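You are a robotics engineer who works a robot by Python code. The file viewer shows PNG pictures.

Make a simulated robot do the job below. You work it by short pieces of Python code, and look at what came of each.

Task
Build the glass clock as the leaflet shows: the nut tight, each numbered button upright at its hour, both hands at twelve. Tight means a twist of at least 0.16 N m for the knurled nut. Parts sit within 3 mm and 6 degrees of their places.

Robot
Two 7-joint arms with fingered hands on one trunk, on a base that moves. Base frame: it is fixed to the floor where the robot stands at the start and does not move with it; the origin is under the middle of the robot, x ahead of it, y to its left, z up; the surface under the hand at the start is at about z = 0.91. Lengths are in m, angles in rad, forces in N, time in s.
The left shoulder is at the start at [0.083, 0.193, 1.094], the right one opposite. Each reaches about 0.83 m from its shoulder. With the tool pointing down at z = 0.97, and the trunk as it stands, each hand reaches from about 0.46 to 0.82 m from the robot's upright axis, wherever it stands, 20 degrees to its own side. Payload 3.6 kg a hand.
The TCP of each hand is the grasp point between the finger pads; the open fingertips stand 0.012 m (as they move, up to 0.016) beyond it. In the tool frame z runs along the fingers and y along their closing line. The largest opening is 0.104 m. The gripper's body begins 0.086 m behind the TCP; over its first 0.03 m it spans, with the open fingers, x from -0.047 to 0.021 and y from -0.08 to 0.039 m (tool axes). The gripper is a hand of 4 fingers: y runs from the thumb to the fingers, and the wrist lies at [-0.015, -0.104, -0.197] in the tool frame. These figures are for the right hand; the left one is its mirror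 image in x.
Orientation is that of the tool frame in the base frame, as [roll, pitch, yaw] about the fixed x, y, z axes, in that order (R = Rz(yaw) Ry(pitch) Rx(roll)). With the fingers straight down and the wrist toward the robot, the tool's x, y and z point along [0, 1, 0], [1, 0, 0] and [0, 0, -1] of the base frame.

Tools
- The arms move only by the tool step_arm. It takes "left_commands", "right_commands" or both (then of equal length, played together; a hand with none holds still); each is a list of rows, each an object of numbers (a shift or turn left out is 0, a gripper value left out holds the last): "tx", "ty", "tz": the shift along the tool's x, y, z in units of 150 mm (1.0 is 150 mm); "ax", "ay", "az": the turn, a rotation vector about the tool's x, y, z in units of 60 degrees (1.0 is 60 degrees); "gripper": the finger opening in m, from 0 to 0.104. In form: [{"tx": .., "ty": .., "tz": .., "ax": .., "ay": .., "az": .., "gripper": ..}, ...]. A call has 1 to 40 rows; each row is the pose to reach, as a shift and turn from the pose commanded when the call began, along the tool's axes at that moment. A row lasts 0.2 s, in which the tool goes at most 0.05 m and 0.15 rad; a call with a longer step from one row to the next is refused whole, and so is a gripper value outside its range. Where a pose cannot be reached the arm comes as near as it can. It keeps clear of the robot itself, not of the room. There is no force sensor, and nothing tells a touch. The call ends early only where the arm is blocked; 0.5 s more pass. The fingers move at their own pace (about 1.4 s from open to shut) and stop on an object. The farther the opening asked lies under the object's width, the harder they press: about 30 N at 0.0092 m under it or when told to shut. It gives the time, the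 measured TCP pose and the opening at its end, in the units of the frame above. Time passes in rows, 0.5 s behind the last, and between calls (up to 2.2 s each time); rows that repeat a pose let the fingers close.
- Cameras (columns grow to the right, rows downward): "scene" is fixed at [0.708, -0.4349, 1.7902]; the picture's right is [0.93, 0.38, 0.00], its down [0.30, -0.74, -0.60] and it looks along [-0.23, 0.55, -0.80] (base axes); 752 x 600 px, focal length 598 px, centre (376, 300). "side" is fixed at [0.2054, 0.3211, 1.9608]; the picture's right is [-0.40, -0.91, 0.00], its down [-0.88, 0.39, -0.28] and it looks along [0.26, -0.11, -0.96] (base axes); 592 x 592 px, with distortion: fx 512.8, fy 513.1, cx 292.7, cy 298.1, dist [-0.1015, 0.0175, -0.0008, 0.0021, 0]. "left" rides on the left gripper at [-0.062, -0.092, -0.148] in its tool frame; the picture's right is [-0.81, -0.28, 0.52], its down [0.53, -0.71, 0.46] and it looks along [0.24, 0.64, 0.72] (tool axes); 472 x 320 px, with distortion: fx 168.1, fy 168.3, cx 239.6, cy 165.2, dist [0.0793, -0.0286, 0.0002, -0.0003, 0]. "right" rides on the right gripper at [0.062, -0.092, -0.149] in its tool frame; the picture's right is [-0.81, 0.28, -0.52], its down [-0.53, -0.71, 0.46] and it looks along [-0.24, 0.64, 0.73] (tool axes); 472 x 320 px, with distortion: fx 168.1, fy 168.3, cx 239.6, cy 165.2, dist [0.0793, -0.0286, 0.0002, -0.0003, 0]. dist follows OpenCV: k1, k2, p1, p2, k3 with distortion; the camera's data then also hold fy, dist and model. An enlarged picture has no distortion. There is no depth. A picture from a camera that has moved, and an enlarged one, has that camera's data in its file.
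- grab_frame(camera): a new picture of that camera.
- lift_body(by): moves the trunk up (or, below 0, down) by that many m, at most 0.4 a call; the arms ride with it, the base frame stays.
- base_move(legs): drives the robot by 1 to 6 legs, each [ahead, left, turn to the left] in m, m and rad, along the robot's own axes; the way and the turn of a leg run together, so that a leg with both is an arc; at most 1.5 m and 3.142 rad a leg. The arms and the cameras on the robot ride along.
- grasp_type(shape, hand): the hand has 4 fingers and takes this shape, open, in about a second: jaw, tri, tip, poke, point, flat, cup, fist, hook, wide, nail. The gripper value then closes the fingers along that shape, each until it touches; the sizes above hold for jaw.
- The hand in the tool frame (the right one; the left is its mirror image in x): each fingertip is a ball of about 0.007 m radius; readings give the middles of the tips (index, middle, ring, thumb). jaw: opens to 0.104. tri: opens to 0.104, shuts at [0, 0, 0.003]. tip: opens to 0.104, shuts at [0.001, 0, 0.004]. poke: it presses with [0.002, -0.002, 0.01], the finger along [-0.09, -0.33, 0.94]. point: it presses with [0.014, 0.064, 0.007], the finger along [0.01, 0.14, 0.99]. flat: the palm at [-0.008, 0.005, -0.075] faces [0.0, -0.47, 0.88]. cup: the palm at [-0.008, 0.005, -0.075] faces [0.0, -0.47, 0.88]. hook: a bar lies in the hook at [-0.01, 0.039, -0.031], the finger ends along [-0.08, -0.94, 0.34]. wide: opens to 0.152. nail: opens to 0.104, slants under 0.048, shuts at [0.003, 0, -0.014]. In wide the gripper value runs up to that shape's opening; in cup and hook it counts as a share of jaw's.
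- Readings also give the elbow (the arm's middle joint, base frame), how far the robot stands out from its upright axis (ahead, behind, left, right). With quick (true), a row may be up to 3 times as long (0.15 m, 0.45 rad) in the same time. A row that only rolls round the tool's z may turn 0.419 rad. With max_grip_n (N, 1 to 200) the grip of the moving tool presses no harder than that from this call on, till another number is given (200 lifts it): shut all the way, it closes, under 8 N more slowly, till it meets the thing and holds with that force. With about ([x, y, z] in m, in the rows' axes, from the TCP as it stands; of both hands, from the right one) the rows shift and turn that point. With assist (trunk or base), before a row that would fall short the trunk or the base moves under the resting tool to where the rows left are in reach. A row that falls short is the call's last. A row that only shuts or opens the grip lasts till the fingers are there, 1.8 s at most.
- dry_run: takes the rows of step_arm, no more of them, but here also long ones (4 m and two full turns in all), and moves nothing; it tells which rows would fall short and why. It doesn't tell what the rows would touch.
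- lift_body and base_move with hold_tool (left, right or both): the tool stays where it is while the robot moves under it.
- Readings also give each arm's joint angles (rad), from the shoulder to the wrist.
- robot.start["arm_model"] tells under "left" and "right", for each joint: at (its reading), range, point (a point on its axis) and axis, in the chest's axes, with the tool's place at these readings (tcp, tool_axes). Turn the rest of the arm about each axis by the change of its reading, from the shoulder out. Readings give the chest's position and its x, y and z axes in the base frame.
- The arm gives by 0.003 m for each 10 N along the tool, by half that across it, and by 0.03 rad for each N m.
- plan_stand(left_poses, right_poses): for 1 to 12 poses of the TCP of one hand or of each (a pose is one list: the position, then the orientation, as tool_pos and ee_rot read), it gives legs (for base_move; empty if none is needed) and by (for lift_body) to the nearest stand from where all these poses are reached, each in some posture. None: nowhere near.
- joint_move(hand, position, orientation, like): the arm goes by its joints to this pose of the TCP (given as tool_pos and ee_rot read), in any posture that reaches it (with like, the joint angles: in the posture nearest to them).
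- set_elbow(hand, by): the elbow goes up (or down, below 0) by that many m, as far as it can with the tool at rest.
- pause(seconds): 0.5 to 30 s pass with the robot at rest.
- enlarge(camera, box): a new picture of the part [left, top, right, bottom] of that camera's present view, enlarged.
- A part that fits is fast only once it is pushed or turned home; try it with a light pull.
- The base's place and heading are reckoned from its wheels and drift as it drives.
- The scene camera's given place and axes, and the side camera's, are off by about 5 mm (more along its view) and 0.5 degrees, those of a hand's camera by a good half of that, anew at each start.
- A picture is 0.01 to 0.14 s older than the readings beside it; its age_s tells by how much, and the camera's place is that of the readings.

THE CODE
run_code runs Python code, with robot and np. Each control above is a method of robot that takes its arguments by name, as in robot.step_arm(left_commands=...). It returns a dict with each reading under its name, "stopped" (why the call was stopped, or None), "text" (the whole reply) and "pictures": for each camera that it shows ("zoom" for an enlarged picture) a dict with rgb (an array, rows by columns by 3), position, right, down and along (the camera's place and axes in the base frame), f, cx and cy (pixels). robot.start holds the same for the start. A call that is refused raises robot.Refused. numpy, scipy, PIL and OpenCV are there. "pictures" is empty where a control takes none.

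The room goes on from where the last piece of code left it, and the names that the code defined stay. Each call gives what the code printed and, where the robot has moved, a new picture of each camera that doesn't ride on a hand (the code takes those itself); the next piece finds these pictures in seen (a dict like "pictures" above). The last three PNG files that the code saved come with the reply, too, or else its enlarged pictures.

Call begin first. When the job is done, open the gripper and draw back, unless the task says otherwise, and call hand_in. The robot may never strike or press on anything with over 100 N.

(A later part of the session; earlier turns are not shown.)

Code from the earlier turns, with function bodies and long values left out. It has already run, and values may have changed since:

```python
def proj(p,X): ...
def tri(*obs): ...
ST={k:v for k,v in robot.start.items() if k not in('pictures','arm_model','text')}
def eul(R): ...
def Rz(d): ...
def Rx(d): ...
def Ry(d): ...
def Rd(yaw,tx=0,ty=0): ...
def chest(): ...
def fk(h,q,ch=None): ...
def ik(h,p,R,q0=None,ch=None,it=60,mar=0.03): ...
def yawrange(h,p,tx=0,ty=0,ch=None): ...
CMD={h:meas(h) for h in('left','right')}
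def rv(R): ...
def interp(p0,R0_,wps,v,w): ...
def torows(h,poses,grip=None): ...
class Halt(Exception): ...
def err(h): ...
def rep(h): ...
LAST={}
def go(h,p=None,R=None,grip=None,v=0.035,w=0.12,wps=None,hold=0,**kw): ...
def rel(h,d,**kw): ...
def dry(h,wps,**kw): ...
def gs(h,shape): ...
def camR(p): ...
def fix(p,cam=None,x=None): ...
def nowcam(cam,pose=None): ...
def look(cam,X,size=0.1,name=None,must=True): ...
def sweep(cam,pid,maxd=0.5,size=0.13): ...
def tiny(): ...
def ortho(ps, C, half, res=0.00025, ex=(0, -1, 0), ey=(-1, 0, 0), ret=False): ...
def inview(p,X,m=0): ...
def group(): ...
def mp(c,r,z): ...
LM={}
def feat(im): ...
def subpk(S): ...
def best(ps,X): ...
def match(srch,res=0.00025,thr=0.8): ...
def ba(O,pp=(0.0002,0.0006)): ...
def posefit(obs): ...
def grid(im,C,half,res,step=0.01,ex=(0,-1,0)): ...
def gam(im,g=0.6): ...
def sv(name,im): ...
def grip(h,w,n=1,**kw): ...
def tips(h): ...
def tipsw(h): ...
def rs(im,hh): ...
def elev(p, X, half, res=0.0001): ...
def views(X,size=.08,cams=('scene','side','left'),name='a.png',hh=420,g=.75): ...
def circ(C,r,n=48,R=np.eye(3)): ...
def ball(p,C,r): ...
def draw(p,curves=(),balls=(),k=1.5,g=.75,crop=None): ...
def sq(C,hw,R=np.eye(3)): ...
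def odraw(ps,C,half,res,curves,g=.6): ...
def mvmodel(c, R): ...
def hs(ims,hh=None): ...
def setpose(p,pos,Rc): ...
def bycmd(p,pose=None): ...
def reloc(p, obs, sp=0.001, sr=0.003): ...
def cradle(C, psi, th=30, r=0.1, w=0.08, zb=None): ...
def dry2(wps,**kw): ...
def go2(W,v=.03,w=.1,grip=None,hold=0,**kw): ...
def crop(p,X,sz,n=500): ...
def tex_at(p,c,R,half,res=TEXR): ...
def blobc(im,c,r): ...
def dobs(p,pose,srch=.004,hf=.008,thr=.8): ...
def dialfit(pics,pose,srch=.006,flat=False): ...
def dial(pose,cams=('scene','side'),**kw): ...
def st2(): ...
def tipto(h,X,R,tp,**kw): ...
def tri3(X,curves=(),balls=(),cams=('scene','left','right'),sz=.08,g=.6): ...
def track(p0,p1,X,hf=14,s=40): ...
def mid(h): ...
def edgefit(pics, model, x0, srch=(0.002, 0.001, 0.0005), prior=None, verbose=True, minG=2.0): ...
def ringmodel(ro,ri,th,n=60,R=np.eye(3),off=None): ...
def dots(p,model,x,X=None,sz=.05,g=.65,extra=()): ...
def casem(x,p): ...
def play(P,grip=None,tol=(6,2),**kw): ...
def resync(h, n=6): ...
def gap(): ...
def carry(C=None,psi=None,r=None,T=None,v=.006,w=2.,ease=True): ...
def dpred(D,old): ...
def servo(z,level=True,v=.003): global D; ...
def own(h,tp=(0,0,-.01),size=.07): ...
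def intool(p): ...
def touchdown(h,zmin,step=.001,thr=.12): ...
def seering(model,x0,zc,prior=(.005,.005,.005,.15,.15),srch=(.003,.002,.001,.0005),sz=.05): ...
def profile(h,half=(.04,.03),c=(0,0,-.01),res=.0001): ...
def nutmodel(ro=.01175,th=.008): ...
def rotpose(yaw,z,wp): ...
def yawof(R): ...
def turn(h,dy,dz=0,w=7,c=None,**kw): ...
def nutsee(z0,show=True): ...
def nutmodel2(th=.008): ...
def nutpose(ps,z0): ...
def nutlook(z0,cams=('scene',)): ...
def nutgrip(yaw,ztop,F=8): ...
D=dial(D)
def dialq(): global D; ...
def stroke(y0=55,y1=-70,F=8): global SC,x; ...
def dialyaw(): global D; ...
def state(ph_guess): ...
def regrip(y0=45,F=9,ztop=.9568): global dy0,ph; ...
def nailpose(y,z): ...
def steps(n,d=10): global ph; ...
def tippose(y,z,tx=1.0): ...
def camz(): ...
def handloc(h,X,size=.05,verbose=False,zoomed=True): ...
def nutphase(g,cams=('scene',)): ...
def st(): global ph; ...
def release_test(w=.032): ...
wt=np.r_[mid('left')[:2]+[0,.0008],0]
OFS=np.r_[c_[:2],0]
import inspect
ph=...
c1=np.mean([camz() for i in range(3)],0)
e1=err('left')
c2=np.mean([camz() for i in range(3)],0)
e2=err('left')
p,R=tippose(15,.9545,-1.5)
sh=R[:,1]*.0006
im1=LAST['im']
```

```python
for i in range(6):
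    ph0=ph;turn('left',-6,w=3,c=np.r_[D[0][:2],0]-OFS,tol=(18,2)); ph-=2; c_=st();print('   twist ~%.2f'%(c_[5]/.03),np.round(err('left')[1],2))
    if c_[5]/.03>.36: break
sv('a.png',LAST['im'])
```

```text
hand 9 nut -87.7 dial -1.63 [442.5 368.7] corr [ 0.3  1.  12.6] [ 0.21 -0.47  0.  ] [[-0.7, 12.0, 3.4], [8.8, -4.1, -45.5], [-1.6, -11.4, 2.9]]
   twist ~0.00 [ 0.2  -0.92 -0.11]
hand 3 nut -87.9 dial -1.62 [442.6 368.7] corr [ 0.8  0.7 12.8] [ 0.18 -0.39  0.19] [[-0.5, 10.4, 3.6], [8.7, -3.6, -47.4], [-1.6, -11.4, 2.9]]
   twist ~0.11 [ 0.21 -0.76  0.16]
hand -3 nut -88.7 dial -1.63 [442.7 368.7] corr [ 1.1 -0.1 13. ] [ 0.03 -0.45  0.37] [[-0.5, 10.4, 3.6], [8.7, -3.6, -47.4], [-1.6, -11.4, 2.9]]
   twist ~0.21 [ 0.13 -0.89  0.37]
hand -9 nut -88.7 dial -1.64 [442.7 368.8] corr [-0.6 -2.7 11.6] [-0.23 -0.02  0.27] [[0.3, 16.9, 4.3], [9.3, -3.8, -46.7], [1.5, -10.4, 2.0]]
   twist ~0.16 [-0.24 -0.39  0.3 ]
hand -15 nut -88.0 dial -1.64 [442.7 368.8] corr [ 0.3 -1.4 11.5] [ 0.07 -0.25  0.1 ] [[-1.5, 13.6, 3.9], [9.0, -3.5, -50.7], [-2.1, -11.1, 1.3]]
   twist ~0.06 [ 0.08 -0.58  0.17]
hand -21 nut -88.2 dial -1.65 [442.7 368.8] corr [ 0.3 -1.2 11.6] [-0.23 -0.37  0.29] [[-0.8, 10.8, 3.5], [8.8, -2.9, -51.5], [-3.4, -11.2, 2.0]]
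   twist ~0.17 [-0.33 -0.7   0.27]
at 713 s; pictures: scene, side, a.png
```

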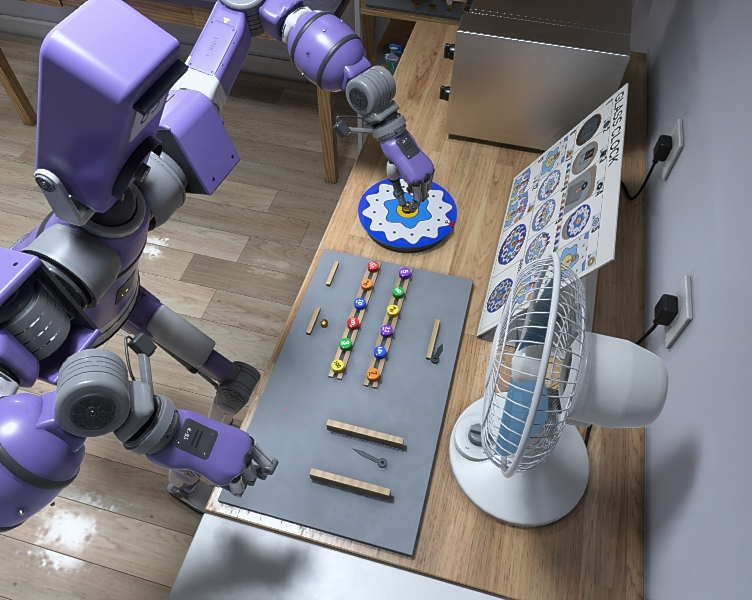

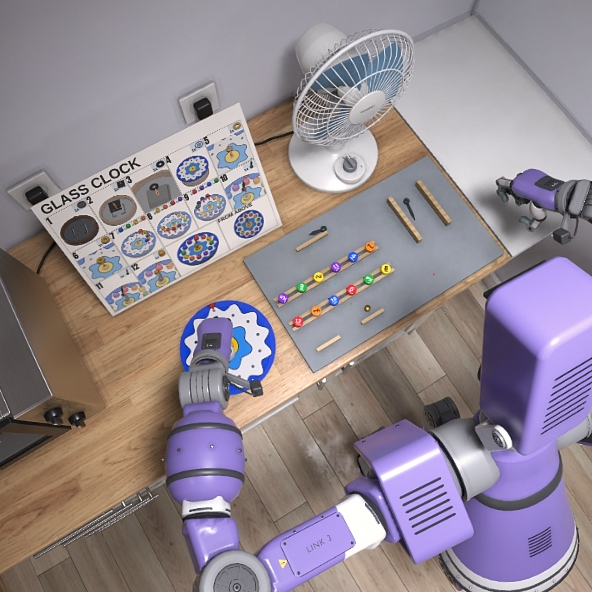

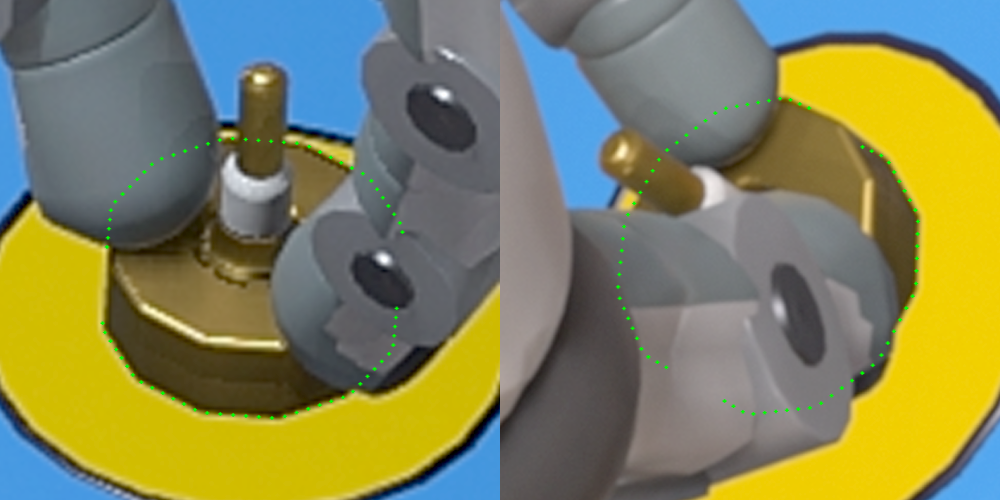

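```python
for i in range(5):
    ph0=ph;turn('left',-6,w=3,c=np.r_[D[0][:2],0]-OFS,tol=(18,2)); ph-=2; c_=st();print('   twist ~%.2f'%(c_[5]/.03),np.round(err('left')[1],2))
    if c_[5]/.03>.38: break
sv('a.png',LAST['im'])
```

```text
hand -27 nut -88.0 dial -1.65 [442.7 368.8] corr [ 0.6 -0.5 11.9] [-0.18 -0.29  0.22] [[-0.5, 10.2, 3.0], [9.4, -3.0, -58.2], [-5.5, -10.2, 3.0]]
   twist ~0.13 [-0.24 -0.61  0.2 ]
hand -33 nut -90.1 dial -1.66 [442.7 368.8] corr [ 0.3  0.2 12.1] [-0.06 -0.33  0.33] [[-1.0, 10.6, 4.0], [8.6, -2.2, -58.6], [-5.9, -10.5, 2.0]]
   twist ~0.19 [-0.13 -0.63  0.24]
hand -39 nut -95.5 dial -1.65 [442.7 368.7] corr [ 0.2  0.2 12.1] [-0.18 -0.35  0.28] [[-1.7, 10.7, 3.3], [7.8, -1.8, -58.4], [-5.9, -10.5, 2.0]]
   twist ~0.16 [-0.24 -0.57  0.28]
hand -45 nut -100.2 dial -1.66 [442.7 368.8] corr [ 0.2  0.1 12.1] [-0.03 -0.68  0.31] [[-1.1, 10.4, 4.0], [7.8, -1.8, -58.4], [-5.9, -10.5, 2.0]]
   twist ~0.18 [-0.14 -0.87  0.32]
hand -51 nut -104.7 dial -1.67 [442.7 368.8] corr [ 0.   0.3 12.2] [-0.3  -0.32  0.46] [[-1.1, 10.4, 4.0], [7.8, -2.9, -59.4], [-5.9, -10.5, 2.0]]
   twist ~0.27 [-0.38 -0.39  0.42]
at 717 s; pictures: scene, side, a.png
```

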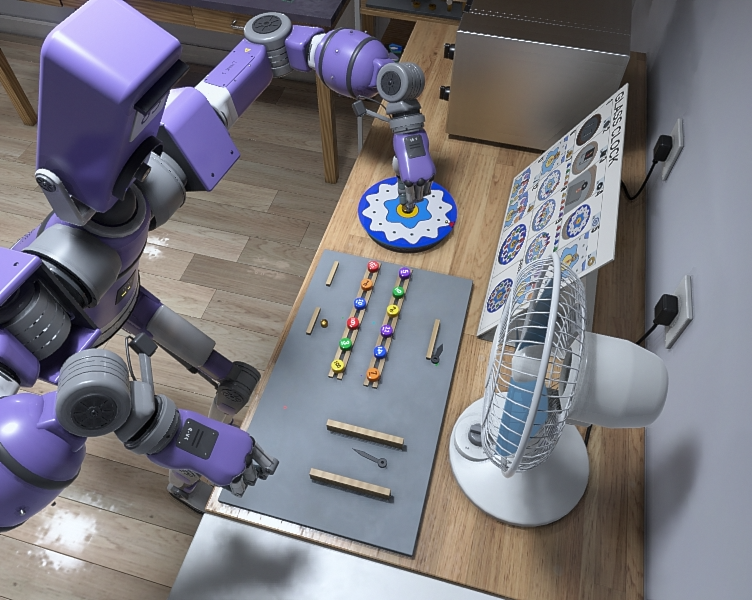

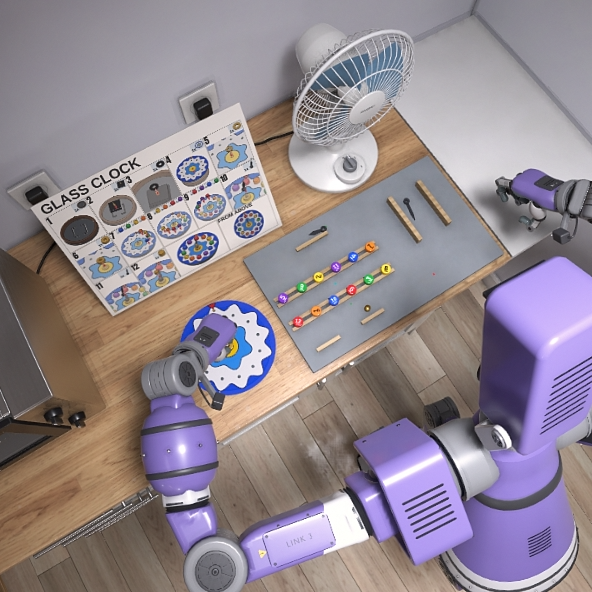

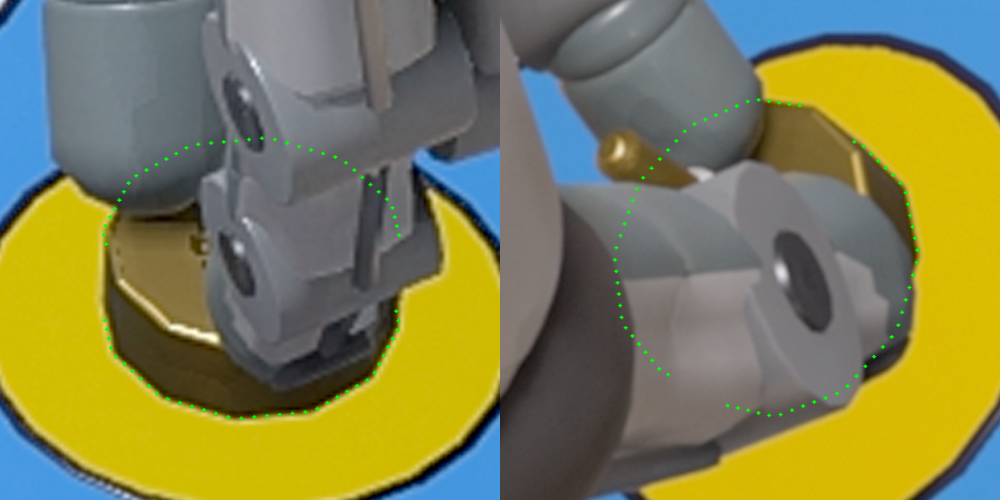

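```python
for i in range(4):
    ph0=ph;turn('left',-6,w=3,c=np.r_[D[0][:2],0]-OFS,tol=(18,2)); ph-=3; c_=st();print('   twist ~%.2f'%(c_[5]/.03),np.round(err('left')[1],2))
sv('a.png',LAST['im'])
```

```text
hand -57 nut -107.8 dial -1.68 [442.6 368.8] corr [ 0.1  0.8 12. ] [-0.07 -0.49  0.59] [[-1.5, 10.8, 4.5], [7.8, -2.9, -59.4], [-7.4, -10.5, 1.3]]
   twist ~0.35 [-0.23 -0.63  0.52]
hand -63 nut -113.7 dial -1.68 [442.6 368.8] corr [-0.1  0.6 12. ] [-0.1  -0.75  0.62] [[-1.5, 10.8, 4.5], [7.8, -2.9, -59.4], [-7.4, -10.5, 1.3]]
   twist ~0.36 [-0.19 -0.81  0.61]
hand -69 nut -118.8 dial -1.67 [442.6 368.7] corr [ 0.   0.3 12.1] [-0.23 -0.62  0.43] [[-1.1, 10.5, 4.3], [7.8, -2.9, -59.4], [-7.4, -10.5, 1.3]]
   twist ~0.25 [-0.17 -0.74  0.43]
hand -75 nut -122.1 dial -1.68 [442.6 368.8] corr [ 0.1  0.4 12.1] [-0.44 -0.41  0.94] [[-1.1, 10.5, 4.3], [7.8, -2.9, -59.4], [-8.2, -10.3, 1.4]]
   twist ~0.55 [-0.65 -0.53  0.64]
at 721 s; pictures: scene, side, a.png
```

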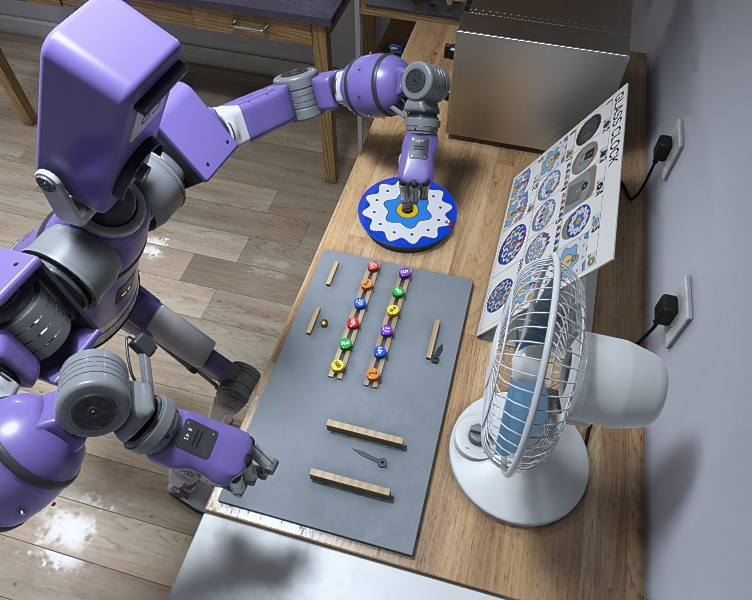

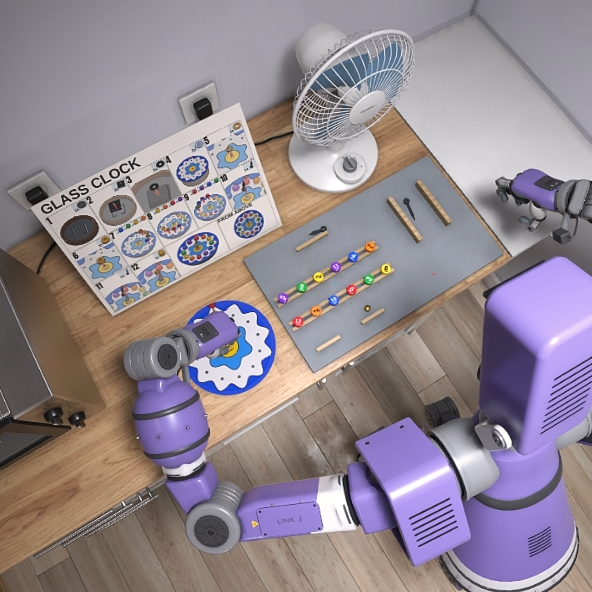

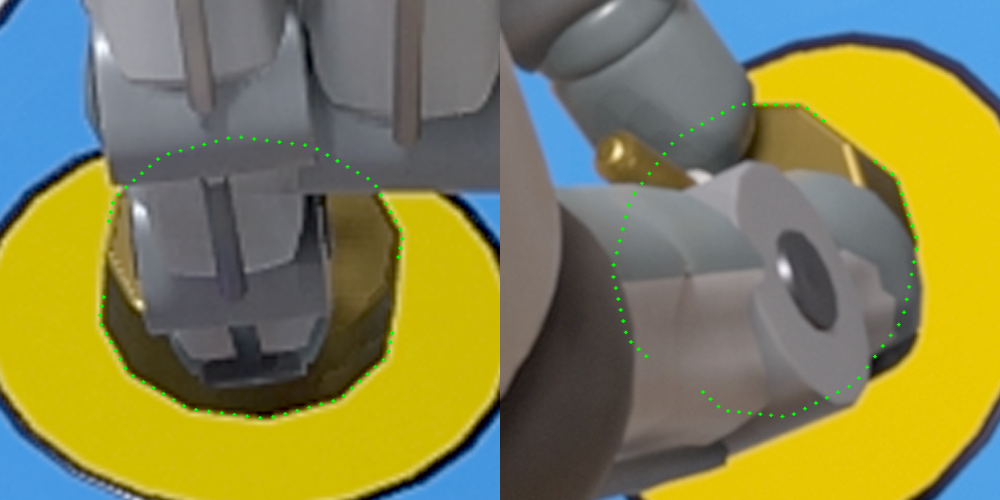

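```python
c1=camz();e1=err('left')
p,R=CMD['left'];go('left',p+[0,0,.0145],R,v=.003,tol=(18,2))
c2=camz();e2=err('left')
print((c1[:3]*1000).round(2),np.degrees(c1[3:]).round(3));print((c2[:3]*1000).round(2),np.degrees(c2[3:]).round(3));print('twist',(c1[5]-c2[5])/.03,np.radians(e1[1][2]-e2[1][2])/.03);st();sv('a.png',LAST['im'])
```

```text
[ 0.06  0.44 12.06] [-0.433 -0.41   0.943]
[-1.16 -0.15 -1.51] [-0.223  0.246  0.213]
twist 0.42472710989944223 0.29825423190912803
hand -75 nut -124.8 dial -1.93 [442.7 369.2] corr [-1.2 -0.1 -1.5] [-0.22  0.25  0.22] [[-1.1, 10.5, 4.3], [7.8, -2.9, -59.4], [-6.6, -11.3, 1.7]]
at 722 s; pictures: scene, side, a.png
```

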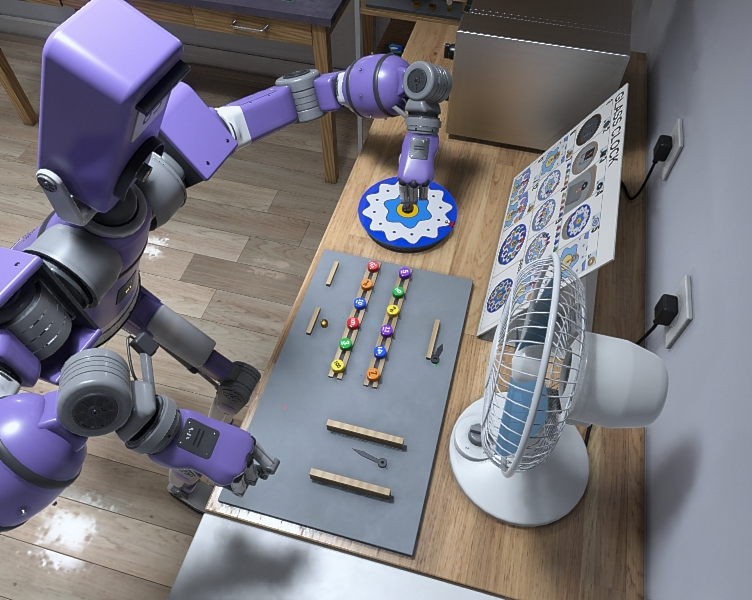

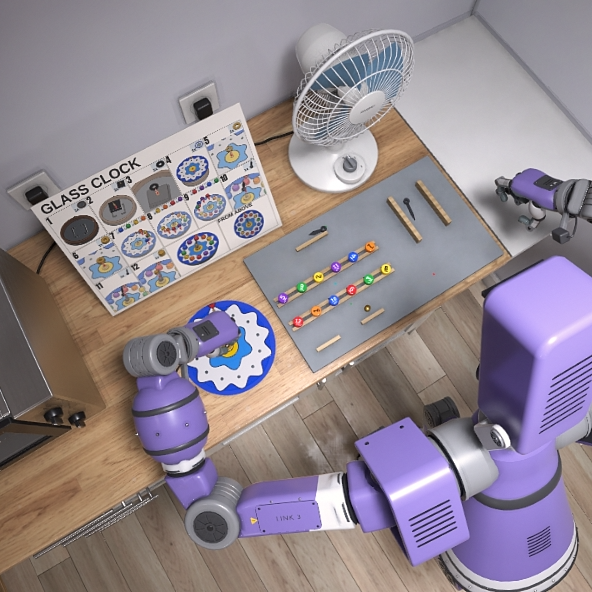

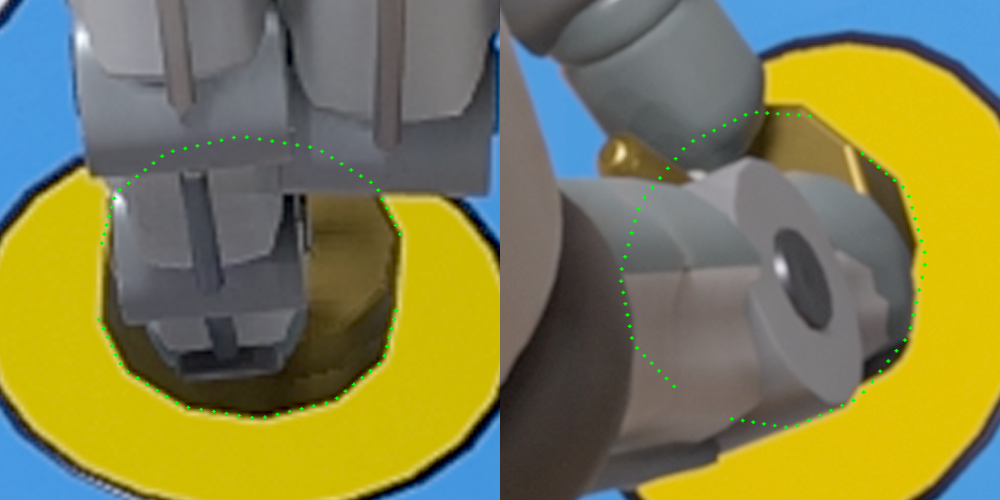

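```python
grip('left',.025)
p,R=CMD['left'];go('left',p+[0,0,.05],R,v=.012)
go('left',wps=[(np.array([.42,.41,1.04]),Rd(-40)),(np.array([.38,.47,1.06]),Rd(-15))])
dialq();print(D[0],np.degrees(eul(D[1])))
ims=[look(c,D[0],.2)['rgb'] for c in('scene','side')]
print(np.round(ST['left_joint angles'],2),ST['left_elbow'])
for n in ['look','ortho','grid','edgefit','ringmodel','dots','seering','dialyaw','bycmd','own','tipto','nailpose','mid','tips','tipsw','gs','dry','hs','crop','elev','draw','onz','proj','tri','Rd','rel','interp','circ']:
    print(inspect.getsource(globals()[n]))
```

```text
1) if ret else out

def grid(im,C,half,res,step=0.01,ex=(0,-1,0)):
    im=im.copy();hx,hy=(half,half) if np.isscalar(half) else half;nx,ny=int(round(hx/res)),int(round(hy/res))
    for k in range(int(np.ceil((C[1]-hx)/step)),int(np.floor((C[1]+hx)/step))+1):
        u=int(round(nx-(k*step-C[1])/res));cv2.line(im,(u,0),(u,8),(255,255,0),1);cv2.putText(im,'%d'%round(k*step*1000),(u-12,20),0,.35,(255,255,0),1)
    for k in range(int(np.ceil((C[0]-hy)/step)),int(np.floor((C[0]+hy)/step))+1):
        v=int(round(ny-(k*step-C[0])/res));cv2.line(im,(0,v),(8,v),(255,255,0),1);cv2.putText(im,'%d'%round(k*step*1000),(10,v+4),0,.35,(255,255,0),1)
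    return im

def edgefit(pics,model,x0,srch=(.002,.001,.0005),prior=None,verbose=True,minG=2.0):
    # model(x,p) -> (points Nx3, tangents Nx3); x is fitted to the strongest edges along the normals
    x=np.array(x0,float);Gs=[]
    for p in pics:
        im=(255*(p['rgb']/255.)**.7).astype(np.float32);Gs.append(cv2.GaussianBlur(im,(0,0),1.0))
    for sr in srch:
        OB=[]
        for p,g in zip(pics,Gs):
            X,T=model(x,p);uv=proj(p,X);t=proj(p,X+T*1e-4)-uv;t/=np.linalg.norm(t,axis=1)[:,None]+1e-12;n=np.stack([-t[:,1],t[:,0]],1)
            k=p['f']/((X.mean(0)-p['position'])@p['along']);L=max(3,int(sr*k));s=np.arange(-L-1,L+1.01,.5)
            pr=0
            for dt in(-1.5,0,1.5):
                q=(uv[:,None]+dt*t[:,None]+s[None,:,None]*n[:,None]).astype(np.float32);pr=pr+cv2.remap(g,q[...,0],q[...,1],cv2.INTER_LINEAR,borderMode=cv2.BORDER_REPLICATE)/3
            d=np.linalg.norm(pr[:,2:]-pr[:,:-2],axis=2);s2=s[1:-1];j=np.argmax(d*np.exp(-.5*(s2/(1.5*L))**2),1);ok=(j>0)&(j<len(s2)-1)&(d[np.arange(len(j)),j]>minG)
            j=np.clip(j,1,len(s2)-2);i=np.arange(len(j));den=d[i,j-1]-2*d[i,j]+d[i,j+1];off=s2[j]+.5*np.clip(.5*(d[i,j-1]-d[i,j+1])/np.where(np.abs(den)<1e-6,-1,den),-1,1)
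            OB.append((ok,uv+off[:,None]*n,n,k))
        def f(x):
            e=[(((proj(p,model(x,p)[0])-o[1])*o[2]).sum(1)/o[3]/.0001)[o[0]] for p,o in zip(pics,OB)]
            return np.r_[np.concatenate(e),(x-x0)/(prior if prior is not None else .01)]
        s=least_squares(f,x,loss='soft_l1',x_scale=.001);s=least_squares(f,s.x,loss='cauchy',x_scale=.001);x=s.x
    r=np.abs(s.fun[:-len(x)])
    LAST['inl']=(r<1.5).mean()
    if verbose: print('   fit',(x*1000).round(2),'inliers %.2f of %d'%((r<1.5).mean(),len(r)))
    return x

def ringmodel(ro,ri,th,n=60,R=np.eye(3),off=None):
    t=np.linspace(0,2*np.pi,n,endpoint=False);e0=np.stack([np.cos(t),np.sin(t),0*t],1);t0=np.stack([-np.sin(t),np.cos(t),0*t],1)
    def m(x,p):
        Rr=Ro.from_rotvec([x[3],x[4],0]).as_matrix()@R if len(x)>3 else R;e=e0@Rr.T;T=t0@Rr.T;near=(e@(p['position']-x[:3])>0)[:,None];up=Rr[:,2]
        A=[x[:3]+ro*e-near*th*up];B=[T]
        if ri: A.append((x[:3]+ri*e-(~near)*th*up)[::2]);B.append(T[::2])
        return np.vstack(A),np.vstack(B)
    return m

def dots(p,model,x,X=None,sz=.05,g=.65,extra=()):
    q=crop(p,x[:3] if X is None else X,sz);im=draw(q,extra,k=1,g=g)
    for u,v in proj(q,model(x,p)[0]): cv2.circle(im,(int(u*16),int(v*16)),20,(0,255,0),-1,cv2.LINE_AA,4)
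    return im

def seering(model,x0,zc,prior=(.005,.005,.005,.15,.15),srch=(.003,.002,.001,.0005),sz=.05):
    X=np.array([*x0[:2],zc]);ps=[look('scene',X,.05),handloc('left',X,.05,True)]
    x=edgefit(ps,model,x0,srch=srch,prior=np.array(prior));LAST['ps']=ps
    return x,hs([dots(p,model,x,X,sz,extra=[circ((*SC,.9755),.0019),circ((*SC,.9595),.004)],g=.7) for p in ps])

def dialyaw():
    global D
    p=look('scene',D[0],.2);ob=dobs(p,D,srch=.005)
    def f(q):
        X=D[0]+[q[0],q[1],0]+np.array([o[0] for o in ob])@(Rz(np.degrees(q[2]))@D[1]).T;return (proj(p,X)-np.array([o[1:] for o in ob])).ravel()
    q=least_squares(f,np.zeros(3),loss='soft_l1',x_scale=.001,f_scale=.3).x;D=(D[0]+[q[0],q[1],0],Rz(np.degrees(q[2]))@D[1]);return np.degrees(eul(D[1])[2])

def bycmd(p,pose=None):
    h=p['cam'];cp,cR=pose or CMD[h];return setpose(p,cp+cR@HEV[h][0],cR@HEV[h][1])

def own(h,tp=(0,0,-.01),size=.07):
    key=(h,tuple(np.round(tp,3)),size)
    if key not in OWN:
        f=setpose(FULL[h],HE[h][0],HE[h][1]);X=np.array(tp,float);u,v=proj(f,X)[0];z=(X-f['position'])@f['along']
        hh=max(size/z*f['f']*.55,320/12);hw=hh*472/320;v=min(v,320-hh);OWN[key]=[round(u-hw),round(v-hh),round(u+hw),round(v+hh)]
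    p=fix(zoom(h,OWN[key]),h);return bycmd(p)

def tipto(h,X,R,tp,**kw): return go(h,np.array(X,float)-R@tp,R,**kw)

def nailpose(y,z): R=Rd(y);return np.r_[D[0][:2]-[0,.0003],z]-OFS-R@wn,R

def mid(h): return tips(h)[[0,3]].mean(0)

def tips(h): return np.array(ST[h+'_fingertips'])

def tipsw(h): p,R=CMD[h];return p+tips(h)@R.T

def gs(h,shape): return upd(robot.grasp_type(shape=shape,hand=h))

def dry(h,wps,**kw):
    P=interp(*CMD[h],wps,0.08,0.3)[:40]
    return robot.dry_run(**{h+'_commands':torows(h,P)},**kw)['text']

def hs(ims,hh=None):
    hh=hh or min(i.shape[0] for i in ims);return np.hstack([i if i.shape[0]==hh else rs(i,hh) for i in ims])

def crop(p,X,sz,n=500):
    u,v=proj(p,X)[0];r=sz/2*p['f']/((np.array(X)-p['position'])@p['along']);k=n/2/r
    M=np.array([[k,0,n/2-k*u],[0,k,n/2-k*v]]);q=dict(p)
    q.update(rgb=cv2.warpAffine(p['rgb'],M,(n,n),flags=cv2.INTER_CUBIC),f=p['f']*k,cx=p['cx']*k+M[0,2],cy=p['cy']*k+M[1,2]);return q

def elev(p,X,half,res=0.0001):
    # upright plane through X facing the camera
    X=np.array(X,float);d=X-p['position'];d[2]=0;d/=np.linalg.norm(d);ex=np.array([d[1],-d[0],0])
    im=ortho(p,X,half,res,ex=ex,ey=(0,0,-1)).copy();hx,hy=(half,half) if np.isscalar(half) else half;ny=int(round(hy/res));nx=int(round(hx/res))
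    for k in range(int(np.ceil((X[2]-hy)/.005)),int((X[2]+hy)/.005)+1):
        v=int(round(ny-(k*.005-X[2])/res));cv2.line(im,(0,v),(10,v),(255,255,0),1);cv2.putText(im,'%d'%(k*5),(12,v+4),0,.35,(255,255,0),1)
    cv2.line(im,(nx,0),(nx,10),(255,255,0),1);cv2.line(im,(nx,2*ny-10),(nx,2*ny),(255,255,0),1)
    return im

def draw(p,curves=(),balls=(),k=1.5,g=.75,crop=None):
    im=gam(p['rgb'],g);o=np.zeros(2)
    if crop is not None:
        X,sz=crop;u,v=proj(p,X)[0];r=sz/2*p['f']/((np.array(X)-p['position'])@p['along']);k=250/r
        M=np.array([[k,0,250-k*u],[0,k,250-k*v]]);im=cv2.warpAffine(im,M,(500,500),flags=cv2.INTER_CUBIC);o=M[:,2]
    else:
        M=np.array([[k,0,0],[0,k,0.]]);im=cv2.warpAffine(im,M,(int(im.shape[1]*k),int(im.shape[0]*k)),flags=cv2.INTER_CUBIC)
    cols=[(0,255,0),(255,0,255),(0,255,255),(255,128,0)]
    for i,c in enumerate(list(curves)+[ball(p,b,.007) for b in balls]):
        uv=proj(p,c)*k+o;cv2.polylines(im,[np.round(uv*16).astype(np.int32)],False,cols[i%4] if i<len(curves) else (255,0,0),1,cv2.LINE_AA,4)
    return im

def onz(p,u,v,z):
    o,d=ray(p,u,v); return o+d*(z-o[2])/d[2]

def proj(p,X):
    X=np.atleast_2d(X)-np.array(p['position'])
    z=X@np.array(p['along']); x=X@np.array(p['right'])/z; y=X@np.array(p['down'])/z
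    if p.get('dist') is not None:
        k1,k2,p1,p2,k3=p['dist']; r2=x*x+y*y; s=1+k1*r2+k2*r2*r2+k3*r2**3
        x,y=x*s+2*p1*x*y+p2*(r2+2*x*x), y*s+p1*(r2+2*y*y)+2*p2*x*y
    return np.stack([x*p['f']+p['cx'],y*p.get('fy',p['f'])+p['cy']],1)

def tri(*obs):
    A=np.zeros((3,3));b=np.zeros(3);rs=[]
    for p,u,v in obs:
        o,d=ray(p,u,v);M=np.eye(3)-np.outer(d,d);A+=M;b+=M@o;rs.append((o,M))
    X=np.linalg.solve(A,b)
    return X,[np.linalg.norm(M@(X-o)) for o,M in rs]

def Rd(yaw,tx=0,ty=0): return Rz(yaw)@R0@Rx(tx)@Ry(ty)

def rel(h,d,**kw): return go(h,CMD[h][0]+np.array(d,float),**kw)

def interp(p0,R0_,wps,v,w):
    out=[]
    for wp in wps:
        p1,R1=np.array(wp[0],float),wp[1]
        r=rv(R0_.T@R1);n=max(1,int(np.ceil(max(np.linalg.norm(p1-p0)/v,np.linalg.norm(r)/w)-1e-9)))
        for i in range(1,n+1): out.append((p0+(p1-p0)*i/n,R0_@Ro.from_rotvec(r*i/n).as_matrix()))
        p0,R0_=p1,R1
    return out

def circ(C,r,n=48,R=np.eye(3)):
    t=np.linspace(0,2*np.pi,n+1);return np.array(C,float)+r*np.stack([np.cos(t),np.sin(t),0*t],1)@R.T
at 727 s; pictures: scene, side, 1905_zoom.png, 1906_zoom.png, 1907_zoom.png
```

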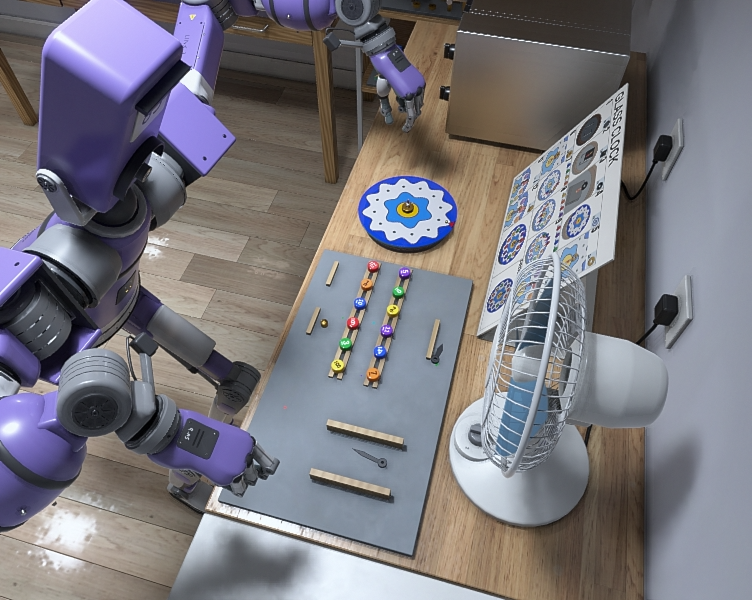

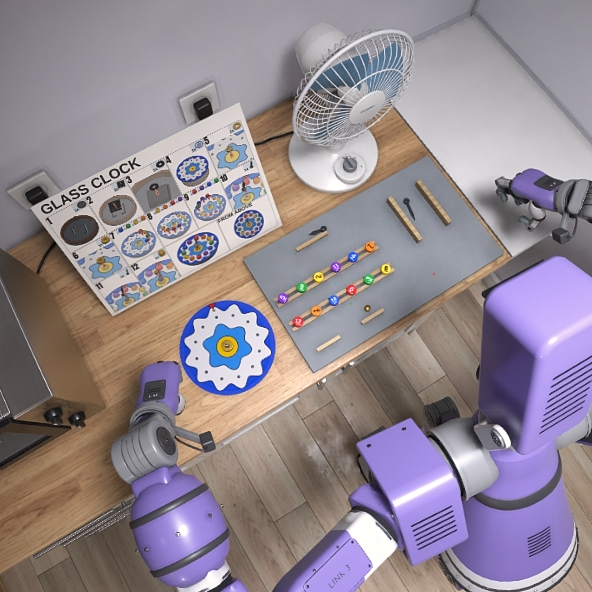

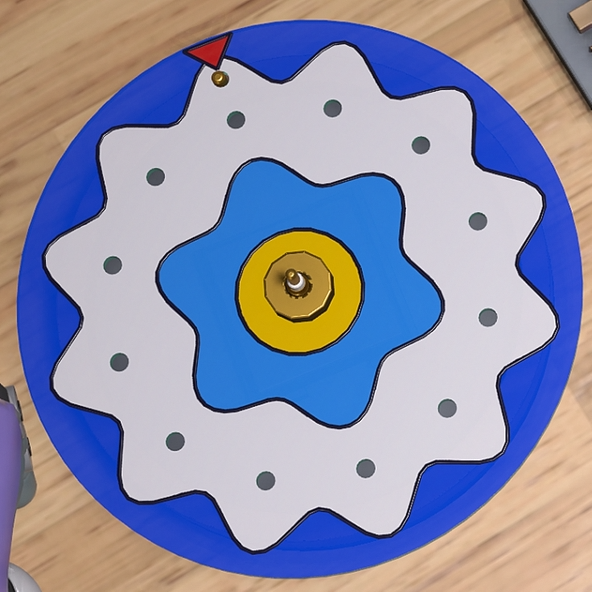

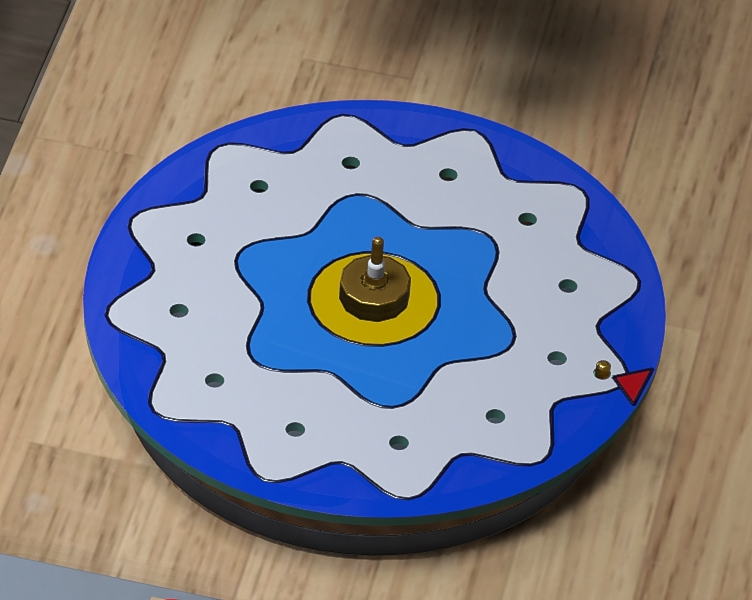

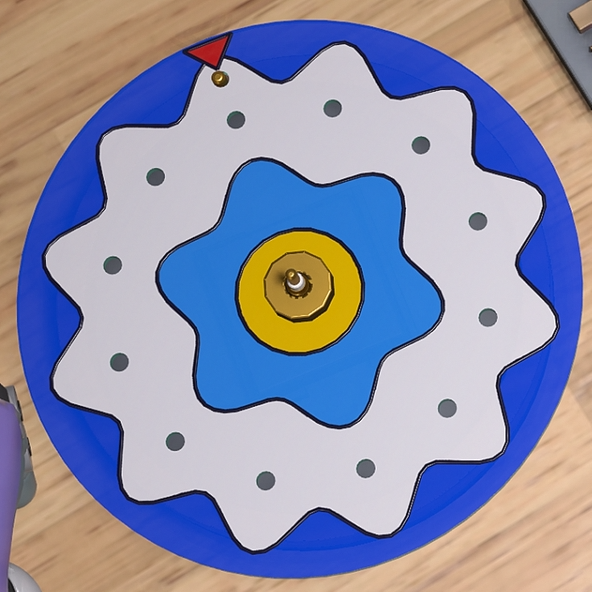

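```python
print(D[0],np.degrees(eul(D[1])));print(np.round(ST['left_joint angles'],2),ST['left_elbow'])
a=robot.enlarge(camera='side',box=[100,190,200,315])['pictures']['zoom']['rgb']
b=robot.enlarge(camera='side',box=[170,165,285,280])['pictures']['zoom']['rgb']
sv('a.png',hs([rs(a,880),rs(b,880)]))
BT={n:np.array(LM['b%d'%n][0]) for n in range(1,13)}
pa=[look('side',(BT[a]+BT[b])/2,.13) for a,b in((5,1),(2,6),(4,8))]
rows=[]
for n in range(1,13):
    p=min(pa,key=lambda p:np.linalg.norm(proj(p,BT[n])[0]-296));rows.append(ortho(p,BT[n],.014,.0001))
sv('b.png',np.vstack([np.hstack(rows[:6]),np.hstack(rows[6:])]))
```

```text
[0.4429 0.3694 0.9474] [-0.1105  0.0827 -2.0591]
[ 1.32  2.11 -0.66  1.86  2.22 -1.02 -0.38] [-0.0025, 0.4668, 1.2294]
at 727 s; pictures: a.png, b.png
```

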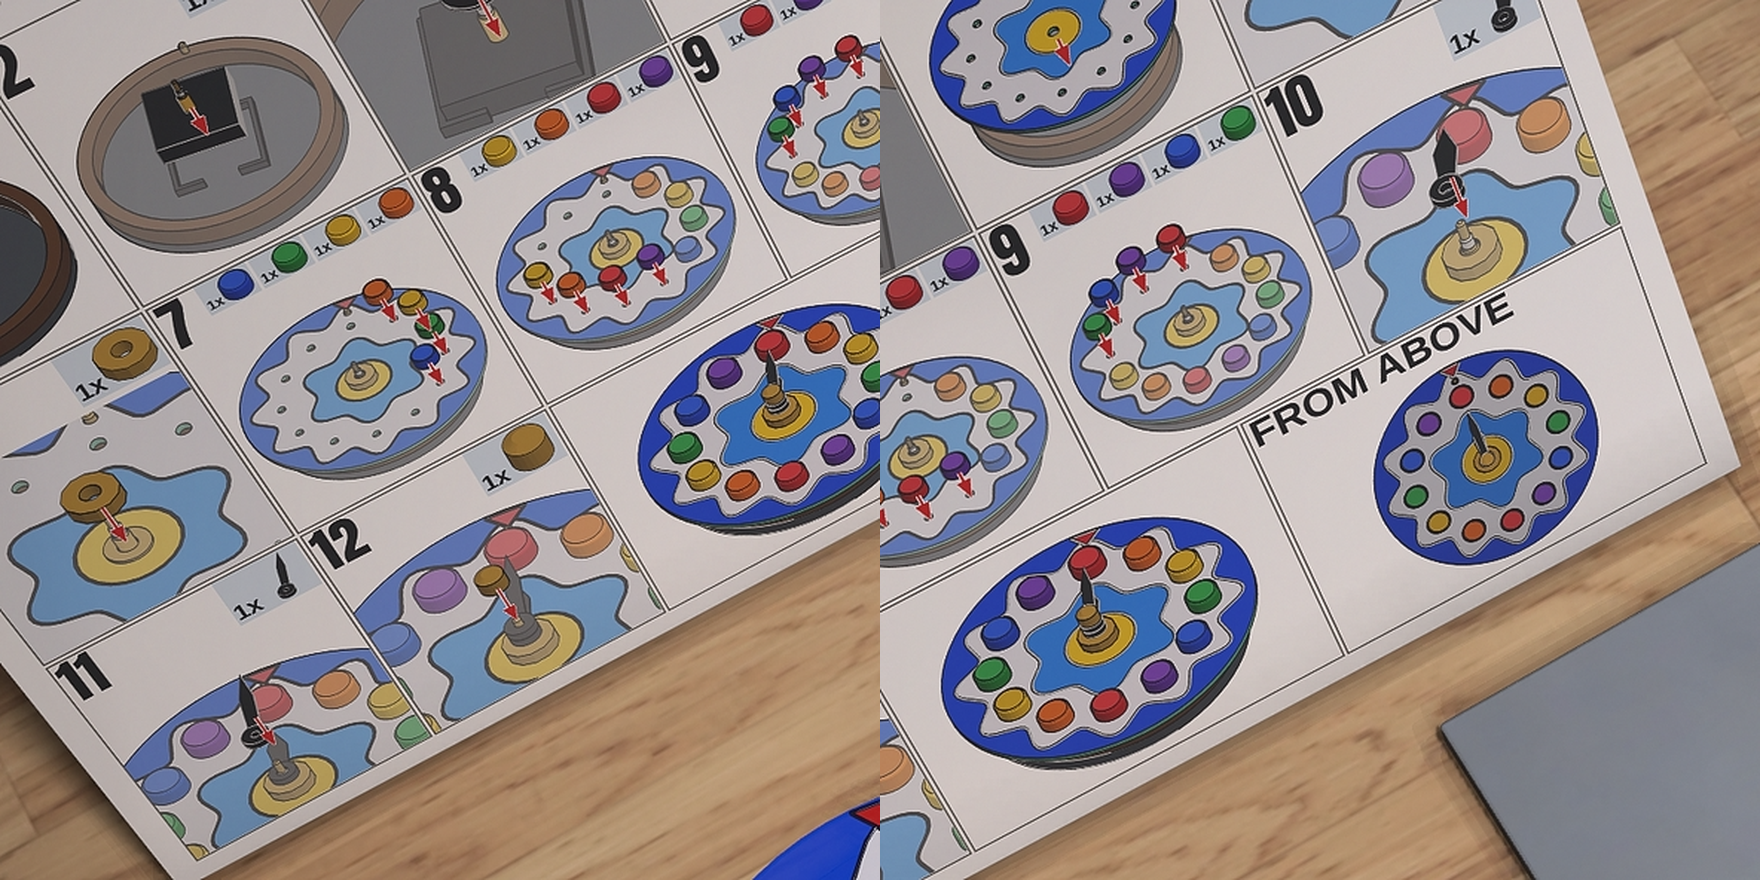

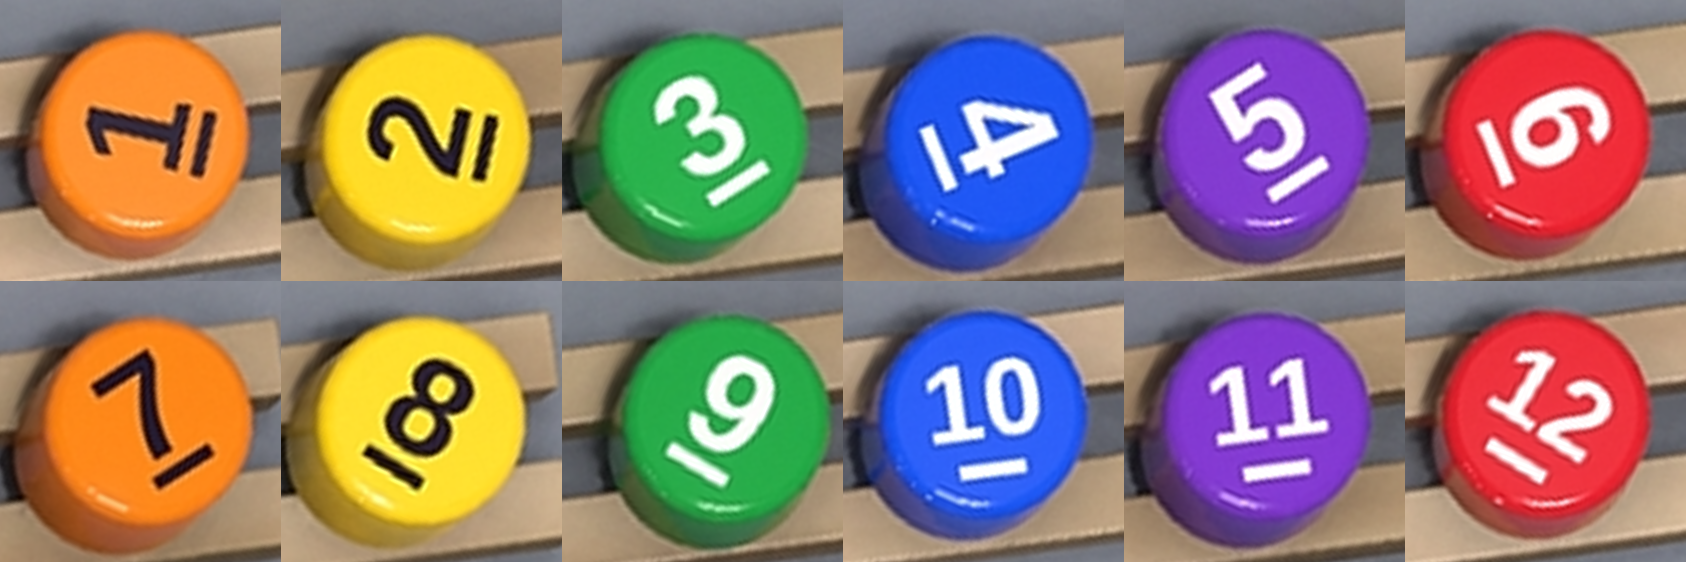

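```python
from scipy import ndimage as ndi
pb=[look('scene',(BT[a]+BT[b])/2,.12) for a,b in((5,1),(2,6),(4,8))]
def best(ps,X): return min(ps,key=lambda p:np.linalg.norm(proj(p,X)[0]-np.array(p['rgb'].shape[1::-1])/2))
def inkmap(im,n):
    f=im.astype(np.float32)
    if n%6 in(1,2): return 255-f[...,0]            # dark ink on orange / yellow
    return f[...,{3:0,4:0,5:1,0:1}[n%6]]           # white ink
def glyph(p,X,n,res=.00005):
    im=ortho(p,X,.012,res);k=inkmap(im,n);m=im.shape[0]//2;yy,xx=np.mgrid[-m:m+1,-m:m+1];disk=np.hypot(xx,yy)*res<.0088
    lo,hi=np.percentile(k[disk],[35,93]);w=np.clip((k-lo)/(hi-lo),0,1);L,N=ndi.label((w>.5)&disk);cs=[]
    for i in range(1,N+1):
        M=L==i
        if M.sum()*res*res<3e-6: continue
        P=np.stack([-yy[M],-xx[M]],1)*res;c=P.mean(0);ev,V=np.linalg.eigh(np.cov(P.T));cs.append((M.sum()*res*res*1e6,c,np.sqrt(12*ev)*1000,V))
    ul=min(cs,key=lambda c:abs(c[2][1]-6.7)+3*abs(c[2][0]-1.4));up=ul[3][:,0];up=up*np.sign(-up@ul[1])
    allc=sum(c[0]*c[1] for c in cs)/sum(c[0] for c in cs)
    return np.r_[X[:2]+ul[1],X[2]],np.degrees(np.arctan2(up[1],up[0])),ul[2],np.r_[X[:2]+allc,X[2]]
BI={}
for n in range(1,13):
    a,b=best(pa,BT[n]),best(pb,BT[n]);X=BT[n].copy();X[2]=.944
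    ga,gb=glyph(a,X,n),glyph(b,X,n);U,e=tri((a,*proj(a,ga[0])[0]),(b,*proj(b,gb[0])[0]));C,e2=tri((a,*proj(a,ga[3])[0]),(b,*proj(b,gb[3])[0]))
    BI[n]=(U,ga[1],gb[1]);print(n,(BT[n]*1000).round(1),(U*1000).round(2),(C*1000).round(2),np.round(e[0]*1000,2),round(ga[1],1),round(gb[1],1),ga[2].round(2),gb[2].round(2))
sv('a.png',np.vstack([np.hstack([elev(best(pb,BT[n]),BT[n]-[0,0,.005],.017,.00012) for n in r]) for r in(range(1,7),range(7,13))]))
```

```text
1 [438.3 172.7 943. ] [437.96 166.37 942.92] [439.01 171.26 942.84] 0.02 77.4 77.5 [1.3  6.52] [1.27 6.51]
2 [504.2 137.1 942.9] [503.39 130.67 942.83] [504.5  136.15 943.58] 0.03 77.6 77.6 [1.32 6.53] [1.21 6.53]
3 [456.1  41.5 943.1] [451.74  37.92 943.05] [456.5   40.72 943.05] 0.03 32.3 32.9 [1.37 6.61] [1.4  6.71]
4 [515.8  49.9 942.9] [513.99  54.37 942.97] [515.57  49.34 943.64] 0.03 -67.4 -67.3 [1.35 6.61] [1.39 6.65]
5 [492.  223.9 942.6] [488.06 220.56 942.73] [492.85 223.68 942.73] 0.01 32.7 32.5 [1.35 6.59] [1.4  6.72]
6 [450.   85.2 943. ] [448.61  90.15 943.07] [450.74  85.2  943.66] 0.05 -67.5 -67.8 [1.36 6.66] [1.41 6.66]
7 [521.7   6.5 943. ] [517.13   2.15 943.04] [522.23   5.81 943.92] 0.02 32.4 32.8 [1.32 6.51] [1.27 6.51]
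8 [462.1  -2.3 943.1] [457.53   0.48 943.14] [462.42  -2.5  943.06] 0.0 -32.8 -32.5 [1.32 6.57] [1.24 6.53]
9 [497.9 180.5 942.8] [493.59 181.03 942.81] [497.66 178.33 945.56] 0.01 -31.2 -31.5 [1.35 6.58] [1.42 6.63]
10 [444.1 128.7 943. ] [439.29 127.67 942.98] [444.63 128.27 943.78] 0.05 7.4 7.7 [1.35 6.61] [1.4  6.66]
11 [509.6  93.2 942.9] [504.67  91.93 942.88] [509.87  92.69 942.88] 0.04 7.5 7.4 [1.35 6.61] [1.4  6.66]
12 [432.4 216.  942.9] [428.48 218.89 942.84] [432.73 215.83 943.41] 0.01 -32.5 -32.5 [1.33 6.62] [1.4  6.69]
at 727 s; pictures: a.png
```

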